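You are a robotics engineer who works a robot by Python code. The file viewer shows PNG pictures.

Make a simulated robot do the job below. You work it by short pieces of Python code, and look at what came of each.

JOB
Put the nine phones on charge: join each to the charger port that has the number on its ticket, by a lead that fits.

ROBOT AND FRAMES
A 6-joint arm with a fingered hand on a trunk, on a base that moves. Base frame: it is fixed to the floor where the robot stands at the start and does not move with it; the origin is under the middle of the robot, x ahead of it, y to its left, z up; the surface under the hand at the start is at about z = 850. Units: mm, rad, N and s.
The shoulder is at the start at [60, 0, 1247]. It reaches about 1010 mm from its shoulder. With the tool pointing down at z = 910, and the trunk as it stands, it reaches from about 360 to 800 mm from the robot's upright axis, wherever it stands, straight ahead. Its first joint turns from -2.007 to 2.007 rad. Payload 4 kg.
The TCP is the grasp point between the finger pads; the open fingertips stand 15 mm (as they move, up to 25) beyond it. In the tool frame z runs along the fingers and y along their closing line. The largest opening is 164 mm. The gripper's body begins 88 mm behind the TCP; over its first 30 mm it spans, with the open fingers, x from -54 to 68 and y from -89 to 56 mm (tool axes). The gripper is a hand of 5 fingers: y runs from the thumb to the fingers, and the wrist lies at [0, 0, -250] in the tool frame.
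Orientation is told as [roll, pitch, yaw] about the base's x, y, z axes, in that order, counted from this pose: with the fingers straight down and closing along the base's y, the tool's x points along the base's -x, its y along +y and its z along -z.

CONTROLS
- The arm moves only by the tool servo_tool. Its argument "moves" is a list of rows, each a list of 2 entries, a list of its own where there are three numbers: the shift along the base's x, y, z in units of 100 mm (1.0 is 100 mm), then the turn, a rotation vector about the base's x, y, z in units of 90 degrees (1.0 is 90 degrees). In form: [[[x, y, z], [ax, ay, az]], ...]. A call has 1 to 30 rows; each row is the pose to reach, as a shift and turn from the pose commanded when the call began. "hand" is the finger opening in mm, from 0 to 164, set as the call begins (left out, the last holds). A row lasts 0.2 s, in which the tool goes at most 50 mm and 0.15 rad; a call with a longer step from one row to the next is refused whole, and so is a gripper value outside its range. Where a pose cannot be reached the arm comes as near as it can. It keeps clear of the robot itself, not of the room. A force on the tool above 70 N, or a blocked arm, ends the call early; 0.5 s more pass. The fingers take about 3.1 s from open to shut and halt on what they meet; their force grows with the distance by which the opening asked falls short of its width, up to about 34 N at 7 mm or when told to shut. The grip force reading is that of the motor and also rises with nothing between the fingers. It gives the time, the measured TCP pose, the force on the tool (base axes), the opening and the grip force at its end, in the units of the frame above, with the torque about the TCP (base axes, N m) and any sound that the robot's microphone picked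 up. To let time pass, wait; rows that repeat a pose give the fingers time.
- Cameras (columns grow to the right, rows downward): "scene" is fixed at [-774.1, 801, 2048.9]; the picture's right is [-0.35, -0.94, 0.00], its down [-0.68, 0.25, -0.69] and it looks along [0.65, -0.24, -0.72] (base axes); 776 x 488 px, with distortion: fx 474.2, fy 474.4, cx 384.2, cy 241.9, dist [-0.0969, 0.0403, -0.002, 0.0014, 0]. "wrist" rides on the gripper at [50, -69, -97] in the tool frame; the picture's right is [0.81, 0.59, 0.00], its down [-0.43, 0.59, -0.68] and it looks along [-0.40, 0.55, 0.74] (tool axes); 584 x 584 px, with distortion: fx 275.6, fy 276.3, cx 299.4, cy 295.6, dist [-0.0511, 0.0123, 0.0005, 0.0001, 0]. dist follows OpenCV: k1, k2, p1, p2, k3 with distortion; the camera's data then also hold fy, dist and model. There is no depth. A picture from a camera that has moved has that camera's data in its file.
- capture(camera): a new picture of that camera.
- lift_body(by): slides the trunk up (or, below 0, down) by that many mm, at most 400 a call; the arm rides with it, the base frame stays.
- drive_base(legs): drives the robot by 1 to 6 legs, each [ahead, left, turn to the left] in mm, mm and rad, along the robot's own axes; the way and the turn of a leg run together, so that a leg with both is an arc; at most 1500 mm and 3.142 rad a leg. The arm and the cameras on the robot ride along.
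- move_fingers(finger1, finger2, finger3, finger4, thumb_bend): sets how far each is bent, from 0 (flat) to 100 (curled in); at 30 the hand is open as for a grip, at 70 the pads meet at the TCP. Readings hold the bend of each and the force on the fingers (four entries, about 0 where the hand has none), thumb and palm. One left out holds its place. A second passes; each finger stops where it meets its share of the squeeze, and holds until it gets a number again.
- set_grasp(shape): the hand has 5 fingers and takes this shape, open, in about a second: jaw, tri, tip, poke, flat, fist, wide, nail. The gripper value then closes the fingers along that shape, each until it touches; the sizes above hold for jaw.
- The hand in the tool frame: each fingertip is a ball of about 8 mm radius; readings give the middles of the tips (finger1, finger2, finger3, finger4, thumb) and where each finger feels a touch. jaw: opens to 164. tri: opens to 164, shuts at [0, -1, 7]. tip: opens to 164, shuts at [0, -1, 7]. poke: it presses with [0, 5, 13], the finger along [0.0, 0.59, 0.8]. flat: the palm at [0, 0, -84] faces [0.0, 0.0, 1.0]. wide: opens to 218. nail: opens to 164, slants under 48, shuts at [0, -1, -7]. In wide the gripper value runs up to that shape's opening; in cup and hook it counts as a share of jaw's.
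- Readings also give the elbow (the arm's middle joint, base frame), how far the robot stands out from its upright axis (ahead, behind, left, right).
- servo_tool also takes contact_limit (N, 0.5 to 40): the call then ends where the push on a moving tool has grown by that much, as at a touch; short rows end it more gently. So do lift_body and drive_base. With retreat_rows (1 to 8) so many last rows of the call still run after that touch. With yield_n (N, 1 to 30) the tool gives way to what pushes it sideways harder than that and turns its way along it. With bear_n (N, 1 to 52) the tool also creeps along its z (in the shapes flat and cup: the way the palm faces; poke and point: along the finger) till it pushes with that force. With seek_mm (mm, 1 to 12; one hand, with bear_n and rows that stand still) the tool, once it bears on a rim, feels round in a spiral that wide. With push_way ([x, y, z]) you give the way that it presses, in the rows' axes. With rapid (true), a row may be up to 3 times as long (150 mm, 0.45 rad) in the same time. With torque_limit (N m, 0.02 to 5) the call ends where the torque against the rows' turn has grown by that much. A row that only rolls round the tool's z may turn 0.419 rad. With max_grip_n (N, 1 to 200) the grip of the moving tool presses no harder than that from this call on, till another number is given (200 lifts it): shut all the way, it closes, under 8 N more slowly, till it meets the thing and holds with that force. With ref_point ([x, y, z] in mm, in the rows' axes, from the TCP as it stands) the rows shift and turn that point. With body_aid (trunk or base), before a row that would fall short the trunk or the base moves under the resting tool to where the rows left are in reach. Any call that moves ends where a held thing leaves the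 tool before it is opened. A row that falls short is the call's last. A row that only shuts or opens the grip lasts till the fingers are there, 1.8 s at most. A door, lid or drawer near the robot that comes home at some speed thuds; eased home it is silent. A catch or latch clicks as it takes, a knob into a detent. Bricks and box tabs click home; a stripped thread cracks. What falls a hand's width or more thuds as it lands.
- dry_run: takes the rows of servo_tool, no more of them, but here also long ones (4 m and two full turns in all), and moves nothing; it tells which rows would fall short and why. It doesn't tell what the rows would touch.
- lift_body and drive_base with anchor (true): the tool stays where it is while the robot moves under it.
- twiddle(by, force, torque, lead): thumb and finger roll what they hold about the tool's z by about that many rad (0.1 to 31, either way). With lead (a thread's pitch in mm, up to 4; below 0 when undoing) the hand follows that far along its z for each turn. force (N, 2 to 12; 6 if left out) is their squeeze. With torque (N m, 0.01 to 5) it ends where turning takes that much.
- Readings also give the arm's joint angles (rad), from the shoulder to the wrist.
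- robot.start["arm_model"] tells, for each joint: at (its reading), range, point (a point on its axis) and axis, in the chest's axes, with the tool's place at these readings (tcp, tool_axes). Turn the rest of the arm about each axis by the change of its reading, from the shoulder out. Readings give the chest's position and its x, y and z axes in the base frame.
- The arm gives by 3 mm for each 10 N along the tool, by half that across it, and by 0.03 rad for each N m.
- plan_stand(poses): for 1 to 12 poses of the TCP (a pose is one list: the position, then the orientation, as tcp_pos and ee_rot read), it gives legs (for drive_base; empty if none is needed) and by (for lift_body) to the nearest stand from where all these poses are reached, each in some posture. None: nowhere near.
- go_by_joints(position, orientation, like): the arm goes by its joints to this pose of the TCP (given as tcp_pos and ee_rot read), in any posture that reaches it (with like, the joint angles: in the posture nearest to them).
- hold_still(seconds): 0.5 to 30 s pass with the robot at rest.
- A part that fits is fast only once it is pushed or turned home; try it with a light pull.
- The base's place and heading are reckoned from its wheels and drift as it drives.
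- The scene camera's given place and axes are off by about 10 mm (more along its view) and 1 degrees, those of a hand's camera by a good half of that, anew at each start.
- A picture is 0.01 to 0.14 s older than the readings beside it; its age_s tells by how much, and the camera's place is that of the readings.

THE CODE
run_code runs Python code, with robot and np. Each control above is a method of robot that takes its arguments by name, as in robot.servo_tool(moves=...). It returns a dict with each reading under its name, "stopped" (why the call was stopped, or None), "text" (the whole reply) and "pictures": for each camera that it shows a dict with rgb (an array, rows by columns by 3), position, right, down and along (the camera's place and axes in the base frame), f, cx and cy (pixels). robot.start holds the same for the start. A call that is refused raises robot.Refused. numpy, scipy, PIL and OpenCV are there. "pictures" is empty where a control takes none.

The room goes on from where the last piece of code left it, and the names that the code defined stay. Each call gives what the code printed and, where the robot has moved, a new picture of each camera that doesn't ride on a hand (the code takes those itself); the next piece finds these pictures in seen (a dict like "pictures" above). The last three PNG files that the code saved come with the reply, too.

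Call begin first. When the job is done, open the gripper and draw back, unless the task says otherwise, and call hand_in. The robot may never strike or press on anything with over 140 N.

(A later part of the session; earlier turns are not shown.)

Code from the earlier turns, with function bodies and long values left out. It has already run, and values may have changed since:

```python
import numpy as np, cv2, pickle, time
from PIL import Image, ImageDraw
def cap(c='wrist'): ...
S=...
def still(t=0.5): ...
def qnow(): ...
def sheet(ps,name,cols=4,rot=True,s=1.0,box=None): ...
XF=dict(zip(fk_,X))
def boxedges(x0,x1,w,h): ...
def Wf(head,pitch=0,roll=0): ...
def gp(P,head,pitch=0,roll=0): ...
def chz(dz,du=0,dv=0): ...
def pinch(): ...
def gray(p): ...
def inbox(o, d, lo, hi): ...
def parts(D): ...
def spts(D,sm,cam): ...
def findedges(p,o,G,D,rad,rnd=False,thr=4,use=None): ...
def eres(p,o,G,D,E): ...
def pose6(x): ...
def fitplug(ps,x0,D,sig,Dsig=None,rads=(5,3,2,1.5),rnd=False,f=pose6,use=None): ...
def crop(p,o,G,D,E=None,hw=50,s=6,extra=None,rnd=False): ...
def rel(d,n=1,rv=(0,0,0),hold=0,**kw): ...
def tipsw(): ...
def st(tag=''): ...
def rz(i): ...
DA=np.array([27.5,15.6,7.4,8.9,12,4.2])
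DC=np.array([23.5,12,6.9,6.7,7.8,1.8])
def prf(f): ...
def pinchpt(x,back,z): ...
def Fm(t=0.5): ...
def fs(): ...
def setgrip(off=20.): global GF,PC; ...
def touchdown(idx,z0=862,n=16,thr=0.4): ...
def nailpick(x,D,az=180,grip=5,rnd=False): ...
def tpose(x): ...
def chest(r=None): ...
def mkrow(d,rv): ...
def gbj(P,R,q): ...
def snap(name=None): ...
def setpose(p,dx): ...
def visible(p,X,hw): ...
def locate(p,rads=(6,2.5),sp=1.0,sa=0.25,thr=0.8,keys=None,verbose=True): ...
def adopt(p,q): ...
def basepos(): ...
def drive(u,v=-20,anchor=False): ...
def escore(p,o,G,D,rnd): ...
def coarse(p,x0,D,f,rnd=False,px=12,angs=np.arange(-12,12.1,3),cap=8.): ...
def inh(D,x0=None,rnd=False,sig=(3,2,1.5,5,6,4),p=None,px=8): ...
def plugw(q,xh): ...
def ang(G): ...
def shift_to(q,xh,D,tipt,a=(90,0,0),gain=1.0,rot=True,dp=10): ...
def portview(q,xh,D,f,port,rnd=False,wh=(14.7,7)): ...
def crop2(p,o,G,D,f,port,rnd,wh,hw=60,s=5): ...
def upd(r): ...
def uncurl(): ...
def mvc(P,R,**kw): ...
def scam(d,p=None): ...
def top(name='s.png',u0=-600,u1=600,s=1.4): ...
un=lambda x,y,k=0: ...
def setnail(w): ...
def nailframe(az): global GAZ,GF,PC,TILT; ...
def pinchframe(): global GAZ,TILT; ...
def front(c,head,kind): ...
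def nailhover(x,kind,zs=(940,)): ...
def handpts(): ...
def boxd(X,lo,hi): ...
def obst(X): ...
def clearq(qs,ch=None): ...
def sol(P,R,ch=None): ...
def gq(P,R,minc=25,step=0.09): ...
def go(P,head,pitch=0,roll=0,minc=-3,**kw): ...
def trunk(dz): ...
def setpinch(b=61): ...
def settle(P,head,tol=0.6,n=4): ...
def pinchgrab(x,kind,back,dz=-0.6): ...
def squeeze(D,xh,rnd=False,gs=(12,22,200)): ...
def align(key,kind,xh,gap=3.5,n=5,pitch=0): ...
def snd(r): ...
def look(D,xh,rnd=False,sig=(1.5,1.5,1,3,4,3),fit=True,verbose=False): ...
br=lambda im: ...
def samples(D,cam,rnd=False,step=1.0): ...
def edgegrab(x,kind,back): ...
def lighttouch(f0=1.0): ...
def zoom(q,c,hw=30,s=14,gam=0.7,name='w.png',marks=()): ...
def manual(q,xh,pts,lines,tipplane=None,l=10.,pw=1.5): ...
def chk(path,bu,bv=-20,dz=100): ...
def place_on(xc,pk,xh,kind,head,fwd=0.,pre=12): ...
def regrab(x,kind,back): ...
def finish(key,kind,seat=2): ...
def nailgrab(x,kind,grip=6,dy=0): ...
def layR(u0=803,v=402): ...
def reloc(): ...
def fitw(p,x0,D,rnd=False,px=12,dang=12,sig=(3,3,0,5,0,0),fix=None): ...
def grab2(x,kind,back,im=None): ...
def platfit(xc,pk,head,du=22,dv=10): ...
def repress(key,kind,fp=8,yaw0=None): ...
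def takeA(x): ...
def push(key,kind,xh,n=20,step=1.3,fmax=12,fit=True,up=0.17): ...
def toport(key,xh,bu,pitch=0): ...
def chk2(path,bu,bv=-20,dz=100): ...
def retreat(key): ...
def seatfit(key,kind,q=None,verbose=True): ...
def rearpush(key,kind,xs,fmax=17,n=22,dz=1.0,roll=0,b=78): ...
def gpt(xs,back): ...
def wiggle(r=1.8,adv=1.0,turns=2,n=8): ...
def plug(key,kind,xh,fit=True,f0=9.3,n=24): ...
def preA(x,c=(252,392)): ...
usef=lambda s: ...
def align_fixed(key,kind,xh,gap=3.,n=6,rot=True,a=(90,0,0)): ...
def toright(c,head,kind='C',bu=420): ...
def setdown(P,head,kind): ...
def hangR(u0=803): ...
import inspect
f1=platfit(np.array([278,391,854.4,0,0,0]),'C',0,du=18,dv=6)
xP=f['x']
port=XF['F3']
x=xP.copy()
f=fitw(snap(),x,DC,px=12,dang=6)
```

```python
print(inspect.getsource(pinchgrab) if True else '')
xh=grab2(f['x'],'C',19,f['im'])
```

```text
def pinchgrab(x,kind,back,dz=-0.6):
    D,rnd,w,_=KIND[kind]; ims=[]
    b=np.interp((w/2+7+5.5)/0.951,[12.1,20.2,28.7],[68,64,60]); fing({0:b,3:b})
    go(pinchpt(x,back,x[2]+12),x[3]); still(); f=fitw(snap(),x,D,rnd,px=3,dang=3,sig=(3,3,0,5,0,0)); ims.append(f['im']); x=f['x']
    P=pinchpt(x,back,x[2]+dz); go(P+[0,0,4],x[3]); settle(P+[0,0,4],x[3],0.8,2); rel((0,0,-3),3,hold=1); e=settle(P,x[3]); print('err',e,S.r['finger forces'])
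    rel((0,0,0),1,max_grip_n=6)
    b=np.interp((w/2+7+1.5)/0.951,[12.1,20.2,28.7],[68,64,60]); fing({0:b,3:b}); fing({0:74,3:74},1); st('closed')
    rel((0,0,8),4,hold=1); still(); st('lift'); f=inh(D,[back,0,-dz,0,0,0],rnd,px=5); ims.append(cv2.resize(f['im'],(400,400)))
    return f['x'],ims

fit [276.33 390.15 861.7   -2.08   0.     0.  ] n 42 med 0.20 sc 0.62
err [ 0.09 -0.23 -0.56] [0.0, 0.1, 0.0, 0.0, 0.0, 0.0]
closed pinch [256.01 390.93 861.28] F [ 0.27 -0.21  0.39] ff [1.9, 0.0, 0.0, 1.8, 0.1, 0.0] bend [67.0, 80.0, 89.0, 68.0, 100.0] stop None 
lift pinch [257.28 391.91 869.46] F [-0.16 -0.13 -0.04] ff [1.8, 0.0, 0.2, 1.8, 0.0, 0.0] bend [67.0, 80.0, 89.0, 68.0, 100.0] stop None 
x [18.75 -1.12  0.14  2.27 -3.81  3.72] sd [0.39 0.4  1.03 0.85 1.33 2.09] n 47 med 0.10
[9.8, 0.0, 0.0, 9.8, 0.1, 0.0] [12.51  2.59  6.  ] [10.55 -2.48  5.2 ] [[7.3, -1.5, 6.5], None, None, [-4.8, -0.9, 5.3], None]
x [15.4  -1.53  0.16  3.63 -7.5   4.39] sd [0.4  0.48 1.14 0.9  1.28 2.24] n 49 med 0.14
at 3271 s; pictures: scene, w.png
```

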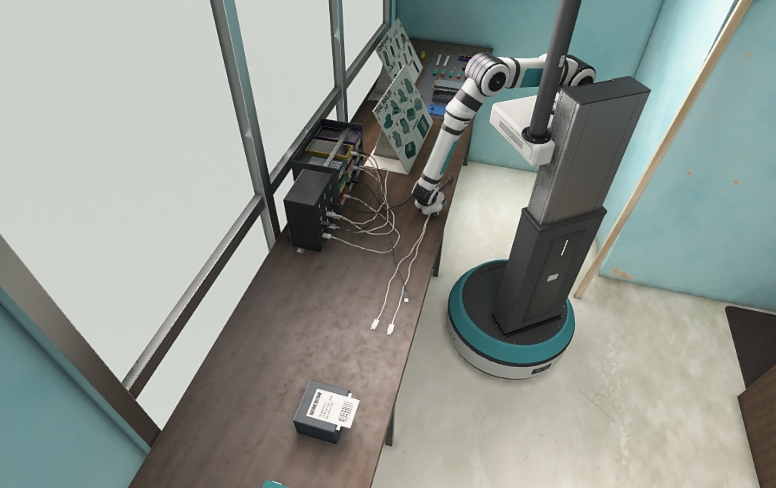

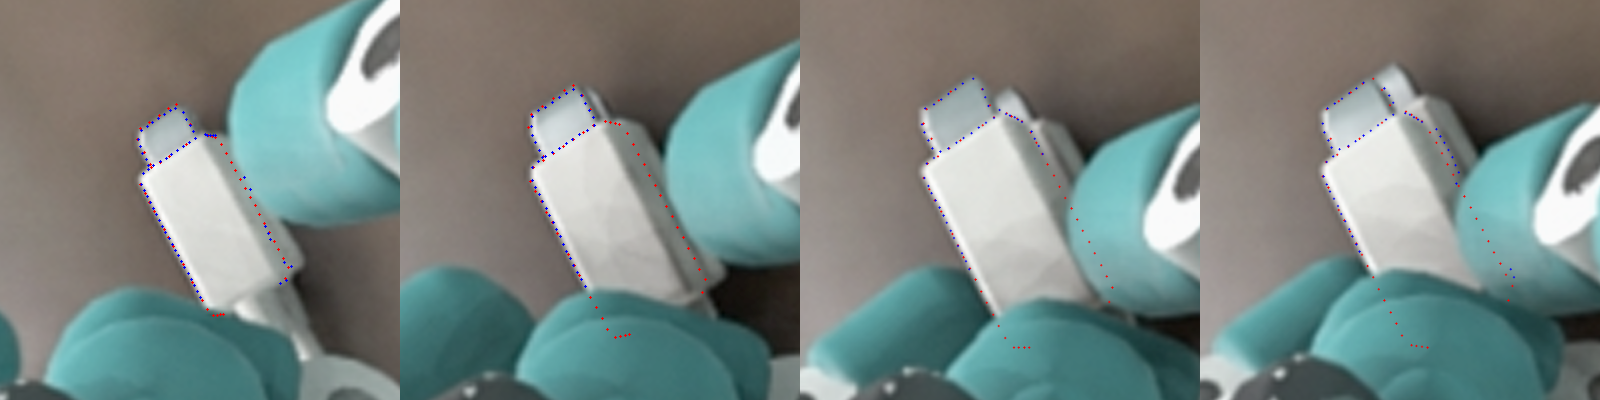

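```python
go((256,392,1000),-2,dp=14); go((225,470,1060),40,dp=14); go((185,560,1060),80,dp=14); go((174,620,1010),90,dp=14); reloc(); print(Fm())
go((174,665,972),90); reloc(); f=inh(DC,xh); xh=f['x']
q,xh,im=align('F3','C',xh); print(qnow())
sheet([im],'w.png',cols=1,rot=False)
```

```text
loc ['D3', 'D4', 'D5', 'D6', 'D9', 'F6', 'T6', 'F3', 'T3'] d [ 0.14 -0.69  0.41] [-0.22 -0.2   0.06] res 0.8
frame corr [10.34 -7.56  0.  ] 8.61
[-0.08 -0.26  0.1 ]
loc ['P3', 'D4', 'D5', 'D6', 'D9', 'T6', 'F3', 'T3'] d [-0.15  1.34  0.47] [-0.22 -0.11  0.05] res 0.7
frame corr [10.79 -6.37  0.  ] 8.66
x [15.94 -1.32  0.57  2.56 -0.99  3.08] sd [0.37 0.4  0.99 1.03 2.35 2.35] n 48 med 0.17
loc ['P3', 'D4', 'D5', 'D6', 'D9', 'T6', 'F3', 'T3'] d [0.01 0.01 0.43] [-0.16 -0.1   0.  ] res 0.9
tip [173.89 686.41 972.61] ang [92. -0.  3.] xh [16.  -1.3  0.6  2.1  0.1  2.5] nf 8 n 48 F [-0.  -0.3 -0.1] ff 9.7 9.8 0.1
tip [173.8  702.58 967.86] ang [90.  0. -0.] xh [16.1 -1.2  0.5  2.2  0.4  2.7] nf 8 n 52 F [-0.  -0.2 -0.2] ff 9.8 9.9 0.1
tip [173.95 709.61 967.22] ang [90. -3. -1.] xh [15.9 -1.2  0.2  2.7 -2.8  2.2] nf 7 n 47 F [ 0.1  0.1 -0.4] ff 9.8 9.9 0.1
tip [173.81 709.96 968.46] ang [89.  4. -0.] xh [16.2 -1.2  0.4  1.6  1.5  1.8] nf 8 n 52 F [-0.2 -0.2  0. ] ff 9.9 9.8 0.1
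[-1.46  1.08  1.51 -1.81  0.4  -0.89]
at 3286 s; pictures: scene, w.png
```

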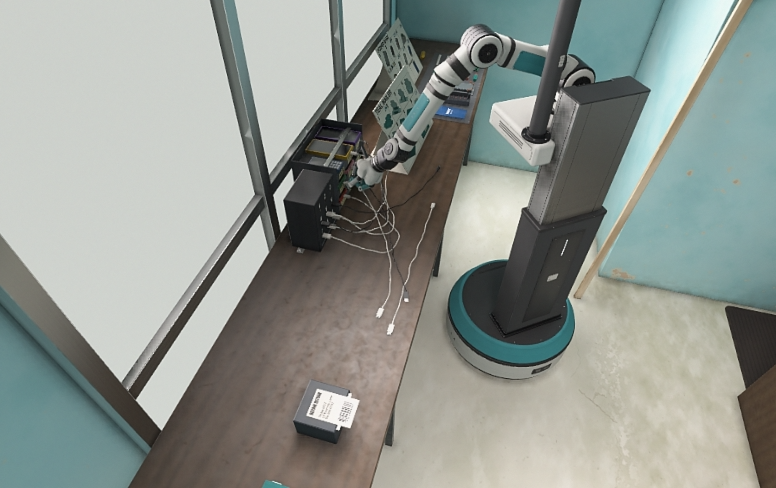

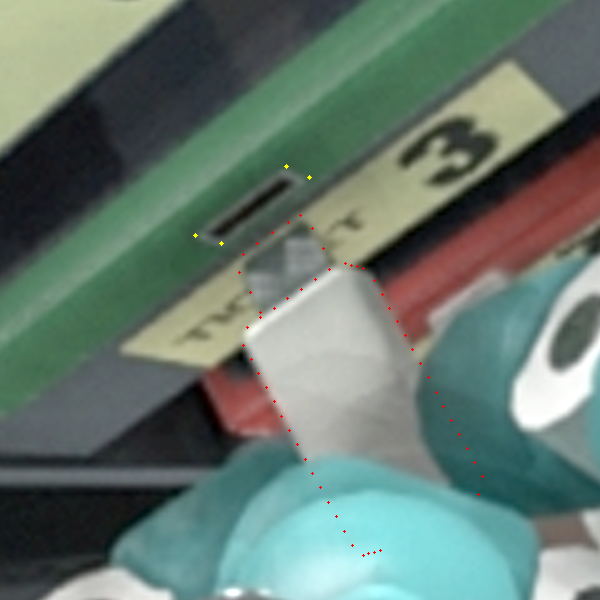

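```python
xh=plug('F3','C',xh)
```

```text
tip [174.05 711.38 967.72] ang [90. -1. -0.] xh [15.9 -1.3  0.1  2.3 -3.4  2.2] nf 7 n 46 F [-0.3 -0.1 -0.2] ff 9.8 9.9 0.1
tip [173.74 712.61 968.1 ] ang [90. -1. -0.] xh [15.9 -1.   0.3  3.1 -2.9  2.3] nf 7 n 40 F [-0.3 -0.5  0.1] ff 9.9 10.0 0.0
tip [173.66 713.3  967.42] ang [90. -1. -0.] xh [15.6 -1.   0.5  2.9 -3.   1.9] nf 7 n 41 F [-0.3 -1.4 -0.1] ff 10.1 10.2 0.1
tip [173.6  713.81 967.74] ang [91. -0. -1.] xh [15.2 -1.   0.5  3.2 -2.1  1.8] nf 7 n 38 F [-0.2 -2.4  0.1] ff 10.0 9.9 0.1
tip [173.53 714.5  967.91] ang [90.  1. -0.] xh [14.7 -1.1  0.4  2.7 -0.6  1.9] nf 6 n 42 F [-0.5 -3.3 -0. ] ff 10.0 9.9 0.1
tip [173.56 714.84 968.16] ang [89.  3. -0.] xh [13.9 -1.3  0.3  2.   0.8  1.9] nf 6 n 38 F [-0.4 -4.4 -0.2] ff 10.3 10.0 0.0
tip [173.57 715.15 967.91] ang [90.  4. -1.] xh [13.4 -0.8  0.1  2.7  1.7  1.6] nf 6 n 36 F [-0.8 -5.5 -0.3] ff 10.2 10.3 0.1
tip [173.44 715.48 968.1 ] ang [91.  5. -1.] xh [12.7 -0.6 -0.1  3.6  3.2  1.2] nf 6 n 34 F [-1.  -6.5 -0.4] ff 10.6 10.5 0.1
tip [173.51 715.66 968.36] ang [90.  5. -1.] xh [12.2 -0.9 -0.5  2.7  3.3  1.1] nf 6 n 33 F [-0.8 -6.8 -0.5] ff 10.8 10.6 0.1
tip [173.46 716.29 967.97] ang [91.  5. -1.] xh [11.7 -0.7 -0.7  3.2  2.9  1. ] nf 6 n 31 F [-0.7 -7.6 -0.6] ff 10.7 10.8 0.1
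tip [173.47 716.35 968.  ] ang [90.  4. -1.] xh [11.6 -0.9 -0.9  2.9  2.   1.2] nf 6 n 32 F [-0.9 -7.7 -0.8] ff 10.9 10.7 0.1
tip [173.4  716.85 967.16] ang [90.  2. -1.] xh [10.5 -1.  -1.2  2.5  0.4  1.4] nf 6 n 30 F [-1.3 -9.7 -0.8] ff 11.2 11.1 0.1
wiggle [-0.57 -8.87 -0.8 ] [11.5, 0.1, 0.1, 11.3, 0.0, 0.0] False
   SOUND ['heard: snap']
wiggle [-0.53 -8.77 -0.23] [12.0, 0.0, 0.0, 11.3, 0.1, 0.0] True
SNAP True
seat [-0.87 -9.1  -0.75] [11.8, 0.1, 0.1, 11.7, 0.0, 0.0]
pull [ 0.83  1.38 -0.92] [10.8, 0.0, 0.0, 10.0, 0.0, 0.0]
before release [ 0.12 -0.94 -1.47]
F3 seated [173.15 713.49 968.11  89.04  -1.89  -1.03] n 53 med 0.09 | all [(np.float64(713.5), 53, 0.09), (np.float64(713.4), 52, 0.09), (np.float64(712.8), 38, 0.1), (np.float64(709.7), 32, 0.12)]
at 3326 s; pictures: scene, w2.png, s.png
```

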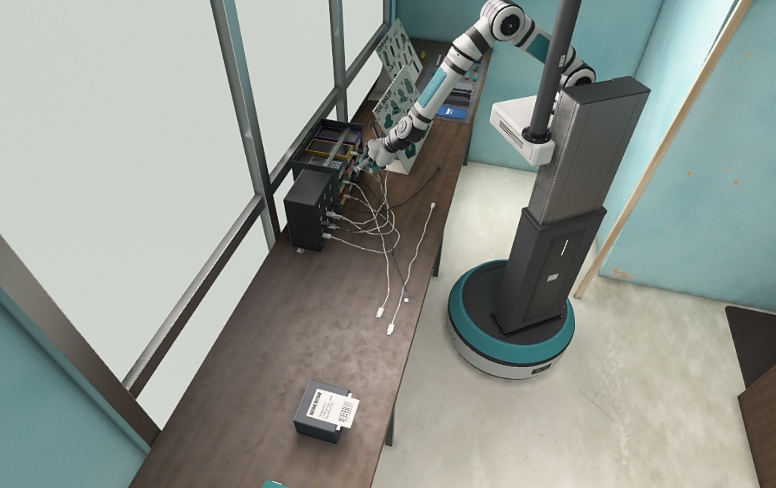

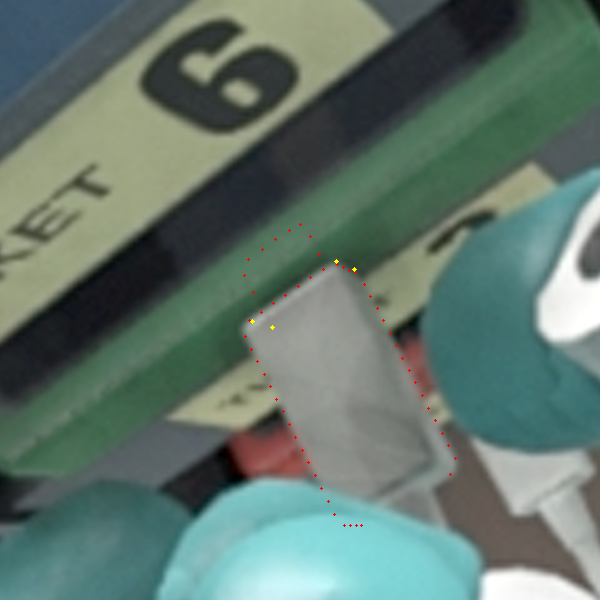

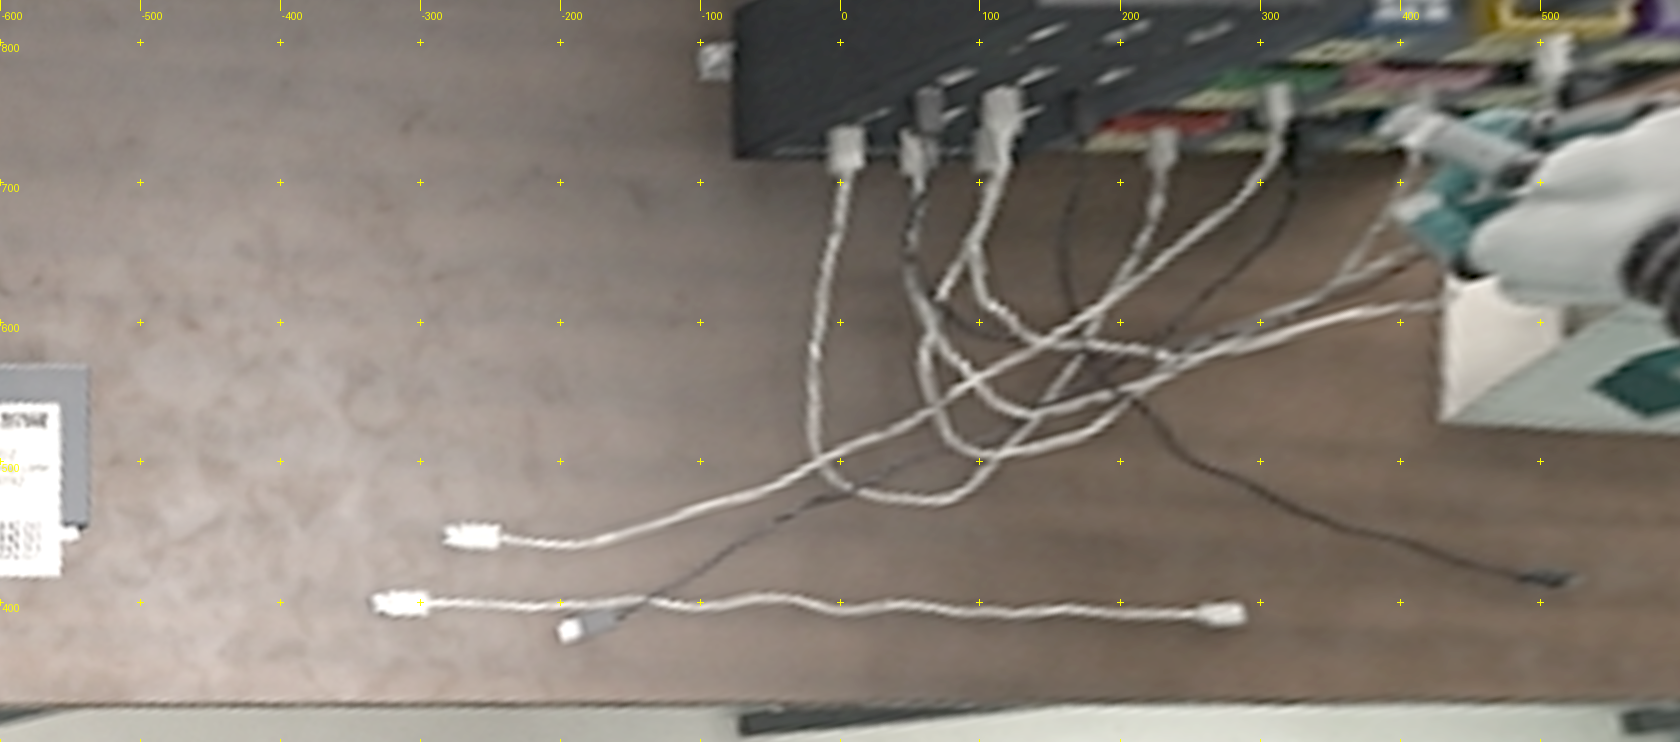

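```python
print(pinch(),XF['P3'])
for bu in (-250,-330,-400,-470,-540):
    print(bu,'pick',chk([((-172,386,950),200),((-172,386,862),200),((-172,386,1000),200),((-150,450,1080),160)],bu))
    print(bu,'port',chk([((-150,450,1080),160),((20,530,1100),115),((57.6,620,1050),90),((57.6,694,1015),90,-3)],bu))
print(chk([((-150,450,1080),160),((20,530,1100),115),((57.6,620,1050),90),((57.6,694,1015),90,-3)],-175))
```

```text
[ 169.98  646.36 1054.85] [  57.52  713.64 1015.31]
-250 pick ({'margin': 0.42, 'step': 0.06, 'end': array([-0.42,  0.57,  2.12,  0.98,  0.87,  0.59])}, 214.0, array([-0.52,  0.96,  1.88,  0.61,  0.93,  0.27]), array([-0.42,  0.57,  2.12,  0.98,  0.87,  0.59]))
-250 port ({'margin': 0.45, 'step': 0.16, 'end': array([-0.47,  0.96,  1.54,  1.4 ,  0.28,  1.36])}, 9.0, array([-0.42,  0.57,  2.12,  0.98,  0.87,  0.59]), array([-0.47,  0.96,  1.54,  1.4 ,  0.28,  1.36]))
-330 pick ({'margin': 0.33, 'step': 0.06, 'end': array([-0.28,  0.65,  1.97,  0.83,  0.97,  0.61])}, 214.0, array([-0.37,  1.  ,  1.75,  0.47,  1.03,  0.27]), array([-0.28,  0.65,  1.97,  0.83,  0.97,  0.61]))
-330 port ({'margin': 0.44, 'step': 0.13, 'end': array([-0.36,  1.04,  1.37,  1.12,  0.38,  1.57])}, 9.0, array([-0.28,  0.65,  1.97,  0.83,  0.97,  0.61]), array([-0.36,  1.04,  1.37,  1.12,  0.38,  1.57]))
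-400 pick ({'margin': 0.23, 'step': 0.06, 'end': array([-0.17,  0.73,  1.81,  0.73,  1.07,  0.63])}, 214.0, array([-0.27,  1.06,  1.6 ,  0.38,  1.13,  0.27]), array([-0.17,  0.73,  1.81,  0.73,  1.07,  0.63]))
-400 port ({'margin': 0.34, 'step': 0.11, 'end': array([-0.27,  1.14,  1.15,  0.93,  0.49,  1.71])}, 9.0, array([-0.17,  0.73,  1.81,  0.73,  1.07,  0.63]), array([-0.27,  1.14,  1.15,  0.93,  0.49,  1.71]))
-470 pick ({'margin': 0.11, 'step': 0.06, 'end': array([-0.08,  0.83,  1.62,  0.65,  1.18,  0.66])}, 214.0, array([-0.17,  1.14,  1.4 ,  0.3 ,  1.25,  0.26]), array([-0.08,  0.83,  1.62,  0.65,  1.18,  0.66]))
-470 port ({'margin': 0.24, 'step': 0.12, 'end': array([-0.19,  1.3 ,  0.85,  0.76,  0.64,  1.85])}, 9.0, array([-0.08,  0.83,  1.62,  0.65,  1.18,  0.66]), array([-0.19,  1.3 ,  0.85,  0.76,  0.64,  1.85]))
-540 pick ({'margin': -0.02, 'step': 0.06, 'end': array([-0.01,  0.95,  1.38,  0.59,  1.3 ,  0.68])}, 214.0, array([-0.1 ,  1.26,  1.16,  0.24,  1.4 ,  0.25]), array([-0.01,  0.95,  1.38,  0.59,  1.3 ,  0.68]))
-540 port no ik
({'margin': 0.34, 'step': 0.18, 'end': array([-0.59,  0.9 ,  1.67,  1.76,  0.21,  1.1 ])}, 9.0, array([-0.58,  0.53,  2.22,  1.14,  0.79,  0.57]), array([-0.59,  0.9 ,  1.67,  1.76,  0.21,  1.1 ]))
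at 3326 s; pictures: none, as the robot has not moved
```

```python
go((pinch()[0],560,1100),90); go((200,510,1130),90); drive(-280)
gq(*gp((40,590,1110),90)); reloc(); go((40,620,1100),90); reloc(); go((0,520,1130),100); print(basepos()[0])
setnail(16); nailframe(0)
gq(*gp((-258,447,970),180)); print(qnow())
f=nailhover(front((-258,447),179,'A'),'A',zs=()); sheet([cv2.resize(f['im'],(600,600))],'w2.png',cols=1,rot=False)
print(tipsw().round())
Image.fromarray(S.last['rgb'] if False else cap()['rgb']).save('w.png')
```

```text
base (array([-287.57,  -11.38,    0.  ]), np.float64(-0.013802479361222558)) None
loc ['D1', 'P2', 'D2', 'D3', 'D4', 'D5', 'D6', 'D7'] d [1.74 3.43 0.83] [-0.22 -0.09  0.25] res 0.9
frame corr [15.1  -3.05  0.  ] 8.91
loc ['P1', 'D1', 'P2', 'D2', 'D3', 'D4', 'D5', 'D6', 'D7'] d [0.27 0.51 0.57] [-0.23 -0.02 -0.03] res 0.8
frame corr [15.02 -2.52  0.  ] 8.88
[-282.96   -8.75    0.  ]
[-1.    0.73  2.11 -0.    0.3   0.05]
fit [-277.44  447.34  854.6   175.77    0.      0.  ] n 78 med 0.14 sc 0.76
[[-371.  413.  904.]
 [-270.  466.  901.]
 [-244.  467.  902.]
 [-145.  410.  904.]
 [-258.  427.  901.]]
at 3372 s; pictures: scene, w2.png, w.png
```

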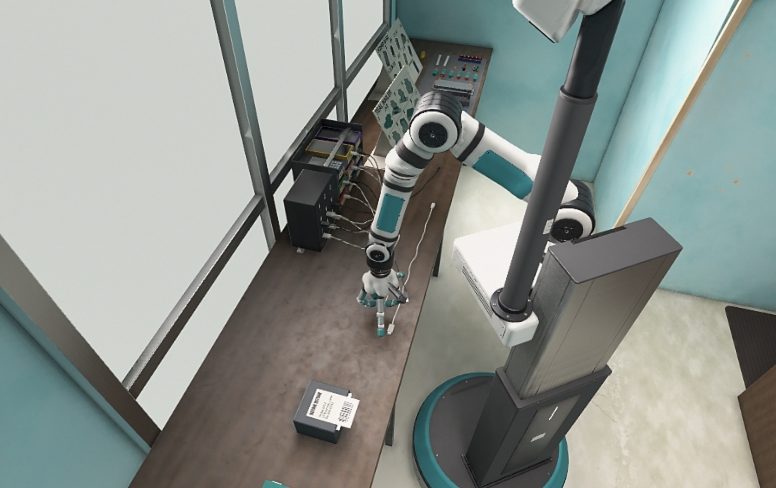

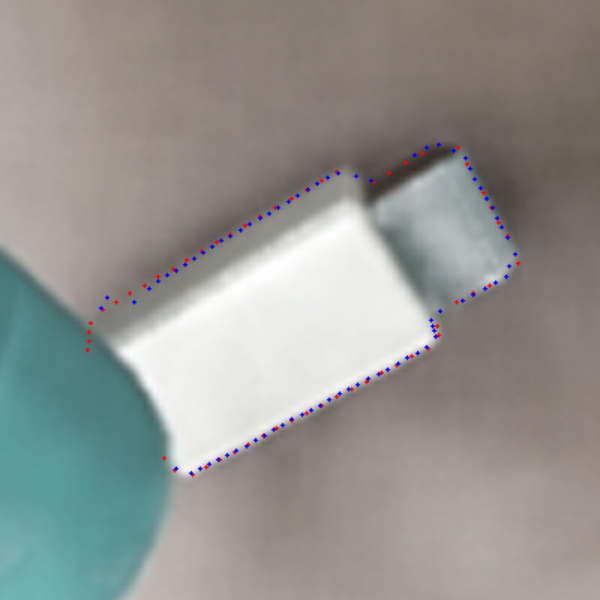

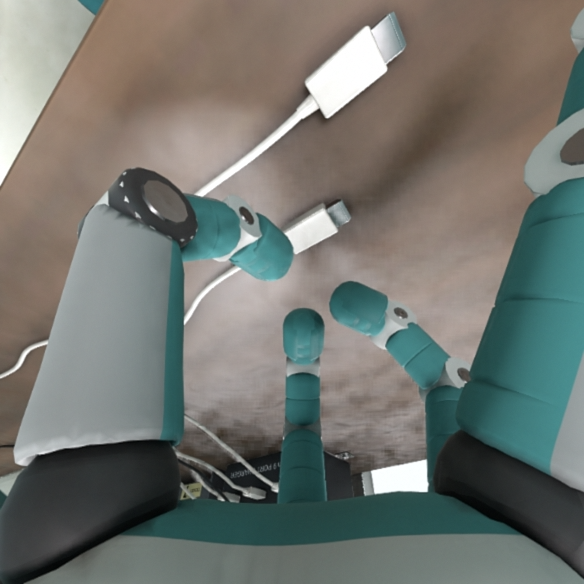

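```python
xh,ims=nailgrab(f['x'],'A',grip=6,dy=8); top('s.png',-600,400,1.5)
```

```text
fit [-276.92  447.44  854.6   176.      0.      0.  ] n 72 med 0.15 sc 0.68
f1,f4 [[-373.0, 405.0, 869.0], [-148.0, 421.0, 869.0]]
down [-263.49  446.06  857.69] [0.1, 0.0, 0.0, 0.0, 0.4, 0.1]
grip 15.7 [3.0, 2.7, 2.7, 3.0, 5.7, 0.1]
up 15.7 [0.0, 3.1, 3.2, 0.0, 6.3, 0.1] None
x [12.86 -0.7  -3.26  0.12  0.98  0.06] sd [0.18 0.39 0.57 0.67 0.81 2.14] n 42 med 0.10
at 3381 s; pictures: scene, w.png, s.png
```

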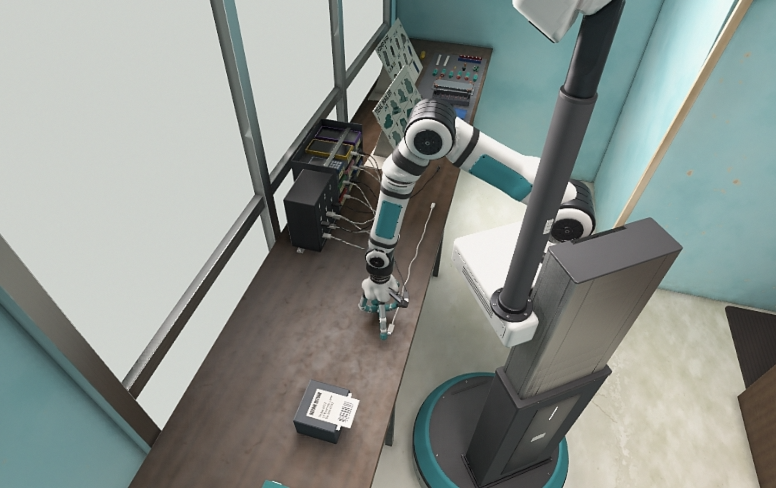

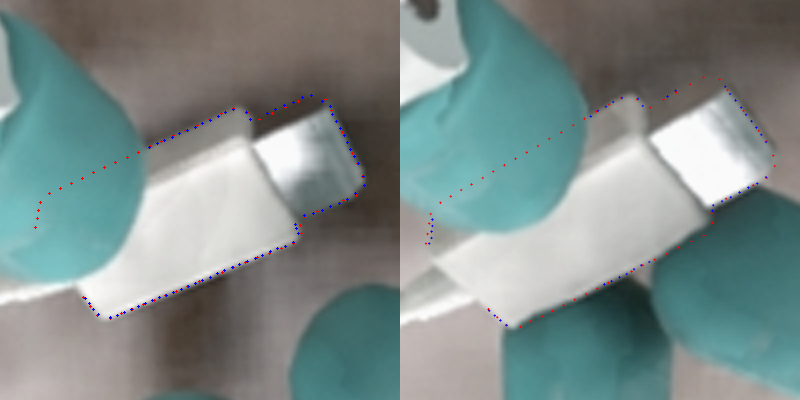

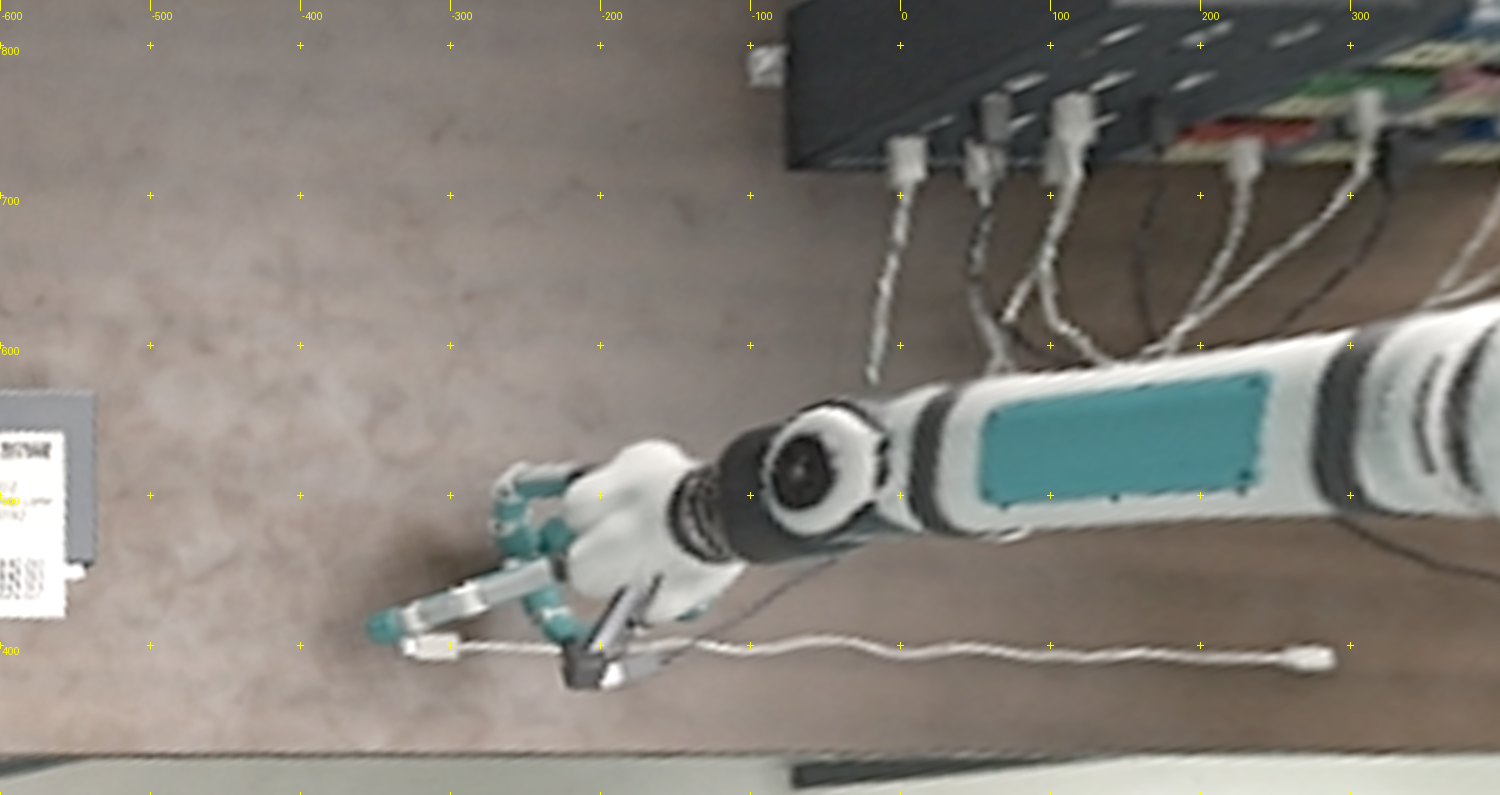

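```python
xhA=xh.copy()
go((-255,440,940),188,dp=14); go((-215,405,935),196,dp=14)
xc=front((-176,385),197,'A'); f1=platfit(xc,'A',199,du=-22,dv=6)
sheet([cv2.resize(f1['im'],(600,600))],'w2.png',cols=1,rot=False); Image.fromarray(cap()['rgb']).save('w.png'); top('s.png',-600,400,1.5)
```

```text
fit [-194.27  382.47  854.6   197.11    0.      0.  ] n 42 med 0.15 sc 0.51
at 3385 s; pictures: scene, w2.png, w.png, s.png
```

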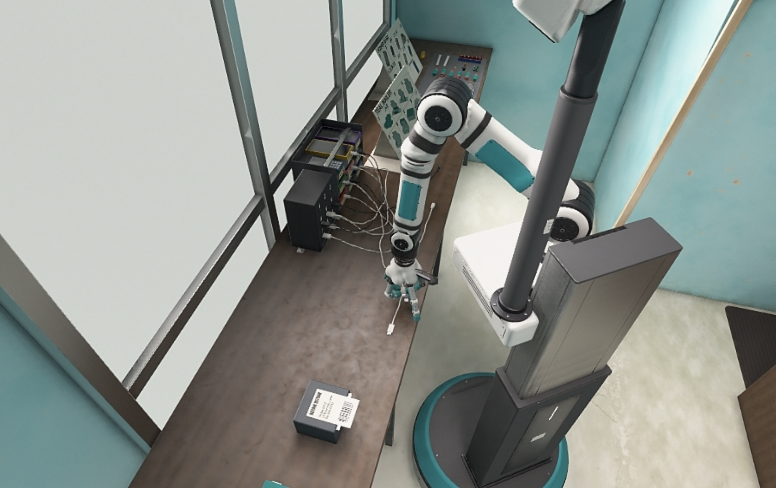

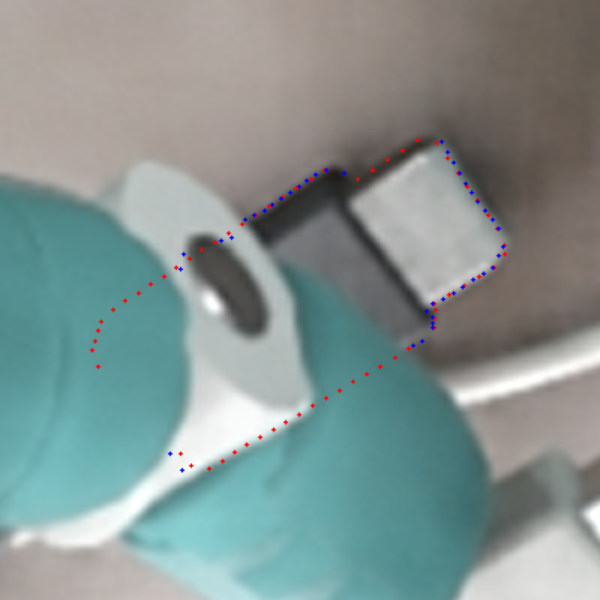

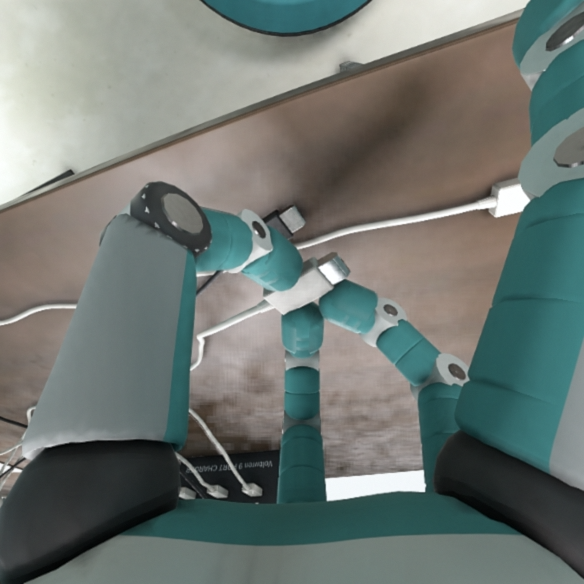

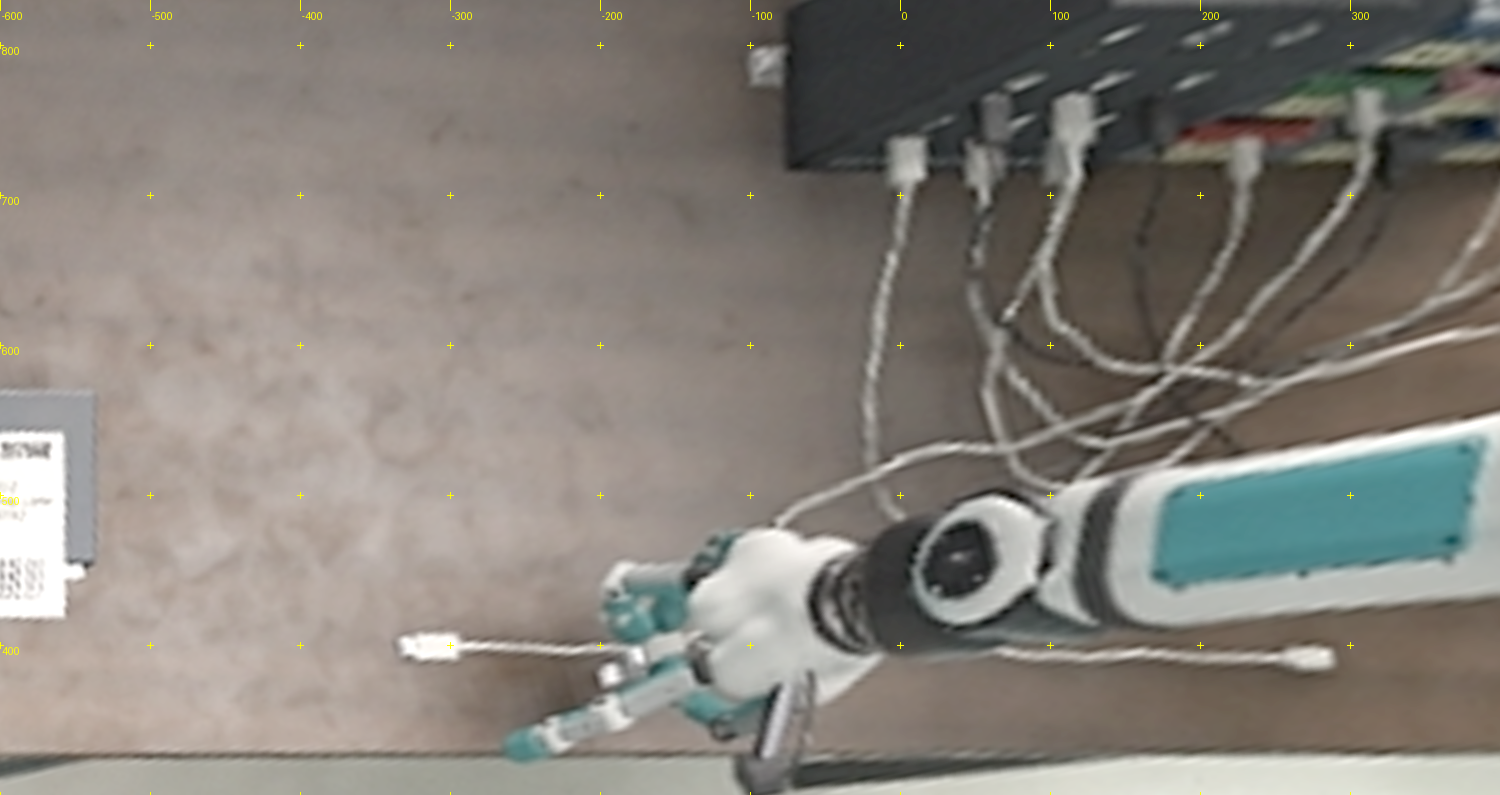

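```python
f,xcA=place_on(f1['x'],'A',xhA,'A',201,pre=12)
xP=f['x']; sheet([cv2.resize(f['im'],(600,600))],'w.png',cols=1,rot=False)
```

```text
fit [-194.43  381.8   854.6   198.14    0.      0.  ] n 51 med 0.12 sc 0.42
placed at [-182.06  383.89  866.39] want z 865.2 True
fit [-196.16  375.99  863.13  215.22   -0.7    -1.19] n 70 med 0.11 sc 0.48
at 3395 s; pictures: scene, w.png
```

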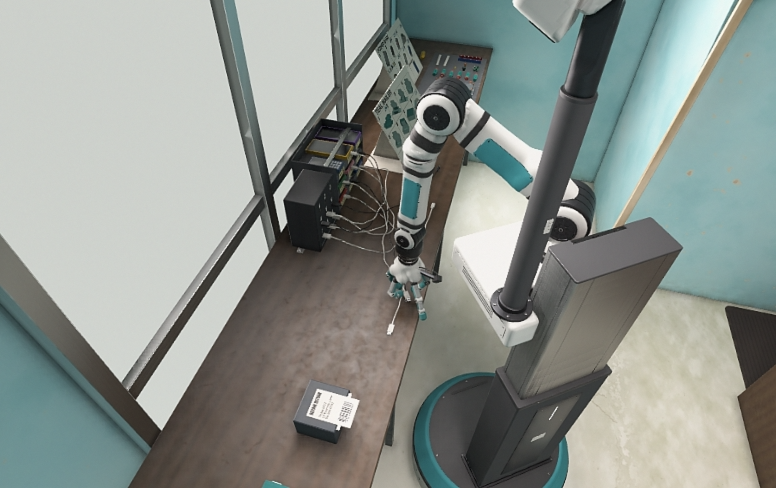

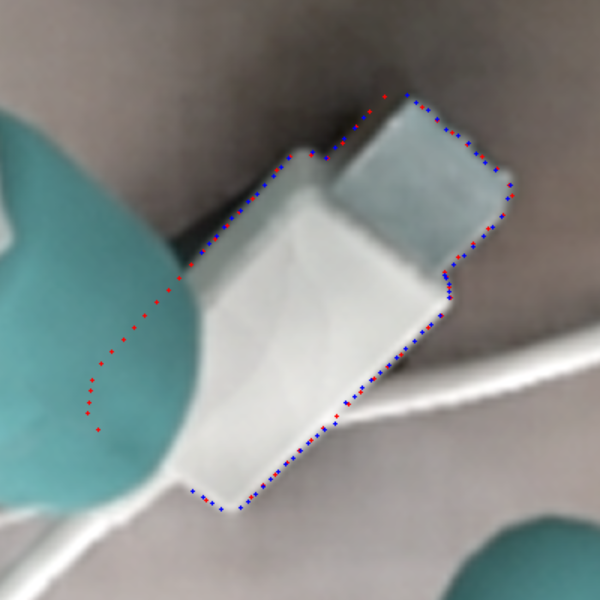

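```python
x=xP.copy(); x[2]=862.6; x[4:]=0
rel((0,0,90),3); setpinch()
print(chk([(pinchpt(x,19,950),215),(pinchpt(x,19,862),215),(pinchpt(x,19,1000),215),((-150,450,1080),160)],basepos()[0][0],bv=basepos()[0][1]))
gq(*gp(pinchpt(x,19,950),x[3])); print(qnow())
go(pinchpt(x,19,895),x[3]); still(); f=fitw(snap(),x,DA,px=10,dang=6)
sheet([cv2.resize(f['im'],(600,600))],'w.png',cols=1,rot=False)
```

```text
[61.0, 80.0, 90.0, 61.0, 100.0]
({'margin': 0.33, 'step': 0.06, 'end': array([-0.37,  0.58,  2.1 ,  0.92,  0.9 ,  0.58])}, 174.0, array([-0.55,  0.99,  1.78,  0.41,  1.02,  0.23]), array([-0.37,  0.58,  2.1 ,  0.92,  0.9 ,  0.58]))
[-0.55  1.    1.78  0.41  1.02  0.22]
fit [-195.52  376.04  862.6   213.44    0.      0.  ] n 64 med 0.12 sc 0.62
at 3413 s; pictures: scene, w.png
```

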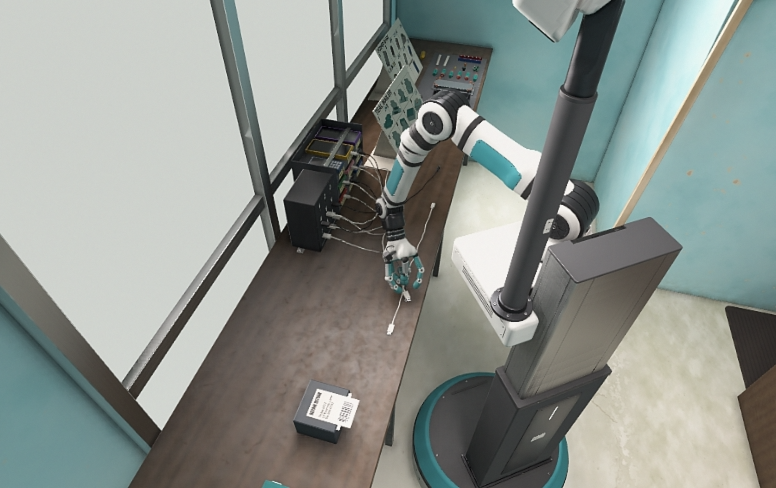

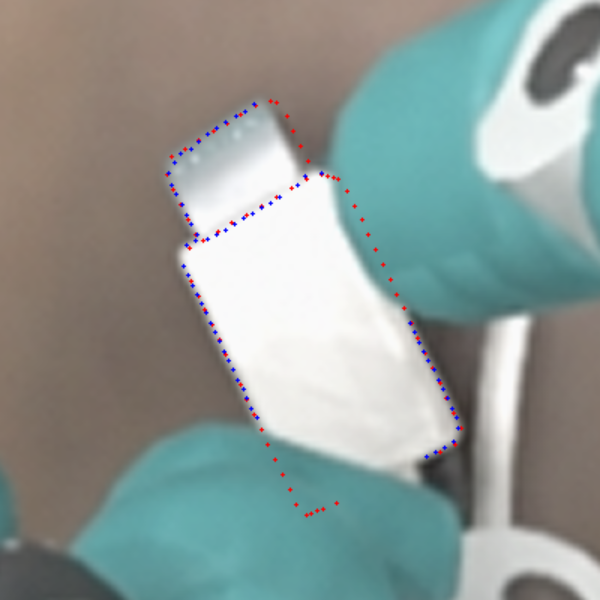

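```python
xh=grab2(f['x'],'A',19,f['im'])
```

```text
fit [-195.73  376.55  862.6   213.47    0.      0.  ] n 78 med 0.11 sc 0.71
err [0.55 0.01 0.3 ] [0.0, 0.0, 0.0, 0.0, 0.0, 0.0]
closed pinch [-180.13  387.29  862.3 ] F [0.24 0.23 1.56] ff [1.0, 0.0, 0.1, 1.5, 0.0, 0.0] bend [66.0, 79.0, 89.0, 66.0, 100.0] stop None 
lift pinch [-180.26  387.72  869.27] F [0.33 0.04 0.3 ] ff [1.1, 0.1, 0.1, 1.1, 0.1, 0.0] bend [66.0, 79.0, 89.0, 66.0, 100.0] stop None 
x [18.03 -0.27 -1.2  -0.71 -0.49 -0.21] sd [0.28 0.33 0.72 0.57 1.2  2.22] n 60 med 0.09
[10.0, 0.0, 0.0, 10.0, 0.0, 0.0] [12.64  2.53  5.8 ] [14.19 -2.61  7.  ] [[6.7, -1.0, 5.8], None, None, [-9.1, -0.6, 6.6], None]
x [14.81 -0.72 -2.85 -2.51 -2.08 -0.79] sd [0.27 0.32 0.76 0.67 1.18 2.27] n 55 med 0.09
at 3433 s; pictures: scene, w.png
```

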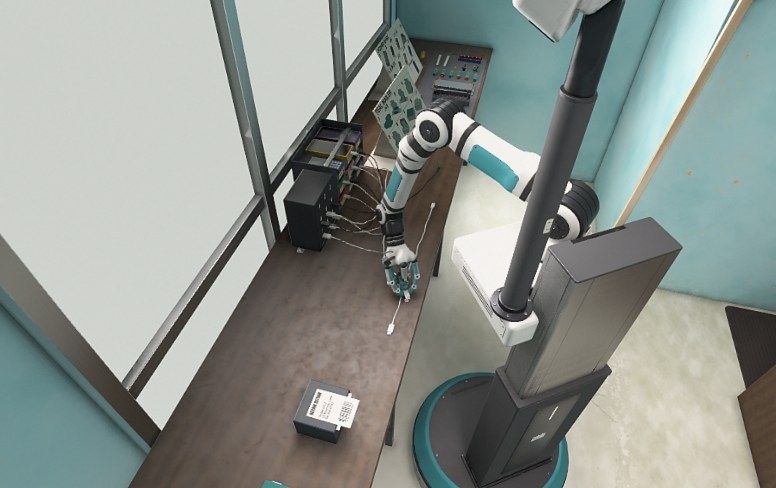

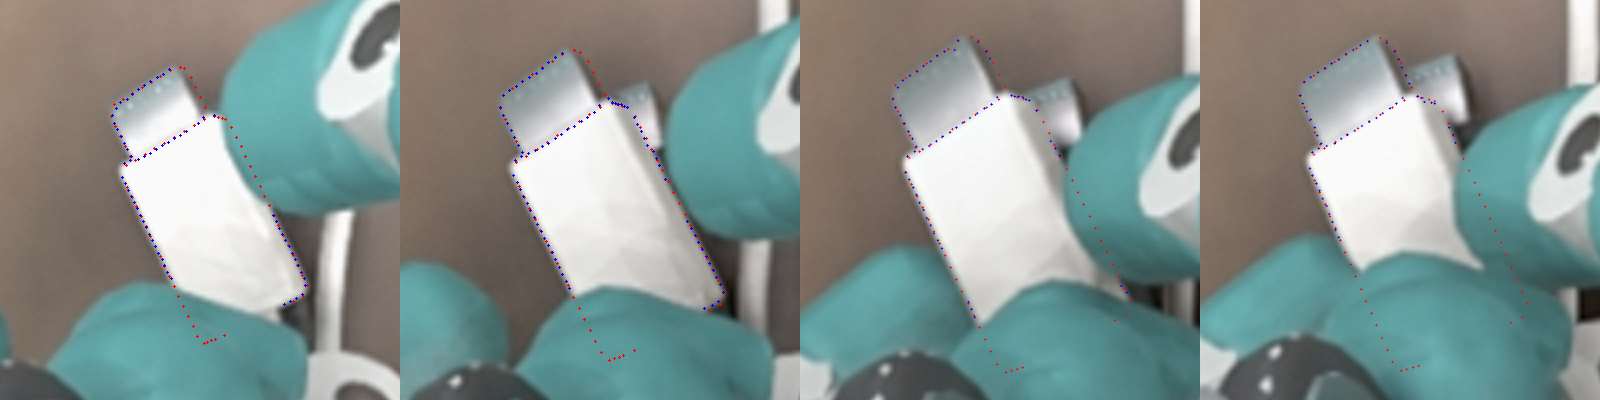

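```python
go((-178,392,1000),213,dp=14); go((-150,450,1080),165,dp=14); go((20,530,1110),115,dp=14); go((57.6,620,1050),90,dp=14); reloc(); print(Fm())
go((57.6,665,1019),90); reloc(); f=inh(DA,xh); xh=f['x']
q,xh,im=align('P3','A',xh,pitch=-3); print(qnow())
sheet([im],'w.png',cols=1,rot=False)
```

```text
loc ['P1', 'D1', 'P2', 'D2', 'D3', 'D4', 'D5', 'D6', 'D7'] d [-0.48 -0.68  0.5 ] [-0.26 -0.14  0.03] res 0.6
frame corr [14.89 -3.23  0.  ] 8.91
[-0.35 -0.14 -0.14]
loc ['D1', 'P2', 'D2', 'D3', 'D4', 'D5', 'D6', 'D7'] d [0.59 0.17 0.16] [-0.16 -0.17  0.06] res 0.8
frame corr [16.2 -3.1  0. ] 8.98
x [15.23 -0.75 -2.47 -2.25 -4.43 -0.24] sd [0.25 0.27 0.67 0.69 1.4  2.14] n 54 med 0.09
loc ['D1', 'P2', 'D2', 'D3', 'D4', 'D5', 'D6', 'D7'] d [-0.02  0.04 -0.  ] [-0.13 -0.15  0.03] res 0.8
tip [  58.83  689.65 1016.96] ang [88. -4. -0.] xh [15.2 -0.8 -2.3 -2.2 -4.5 -0. ] nf 8 n 56 F [-0.1 -0.1 -0.6] ff 10.2 10.1 0.1
tip [  57.75  701.6  1015.37] ang [90. -3. -1.] xh [15.2 -0.9 -2.2 -2.4 -4.6 -0.4] nf 8 n 58 F [-0.3  0.2  0.1] ff 10.1 10.1 0.1
tip [  56.87  709.63 1014.61] ang [90. -3. -1.] xh [15.2 -0.8 -2.3 -2.5 -4.8 -0.9] nf 7 n 57 F [-0.  -0.3 -0.4] ff 10.1 10.2 0.0
tip [  57.74  710.41 1016.33] ang [89.  1. -1.] xh [15.4 -0.8 -2.1 -2.8 -0.9 -1. ] nf 6 n 62 F [ 0.1 -0.4  0.3] ff 10.0 10.3 0.0
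tip [  57.58  709.58 1013.92] ang [90. -5. -0.] xh [15.3 -0.7 -2.4 -2.6 -3.7 -1.4] nf 8 n 61 F [-0.1  0.  -0.2] ff 10.1 10.1 0.1
tip [  57.01  709.23 1015.16] ang [90. -4.  0.] xh [15.4 -0.7 -2.7 -2.8 -3.9 -1.3] nf 8 n 56 F [-0.3  0.3  0.1] ff 10.0 10.2 0.0
[-0.39  0.96  1.57  1.55  0.4   1.13]
at 3452 s; pictures: scene, w.png
```

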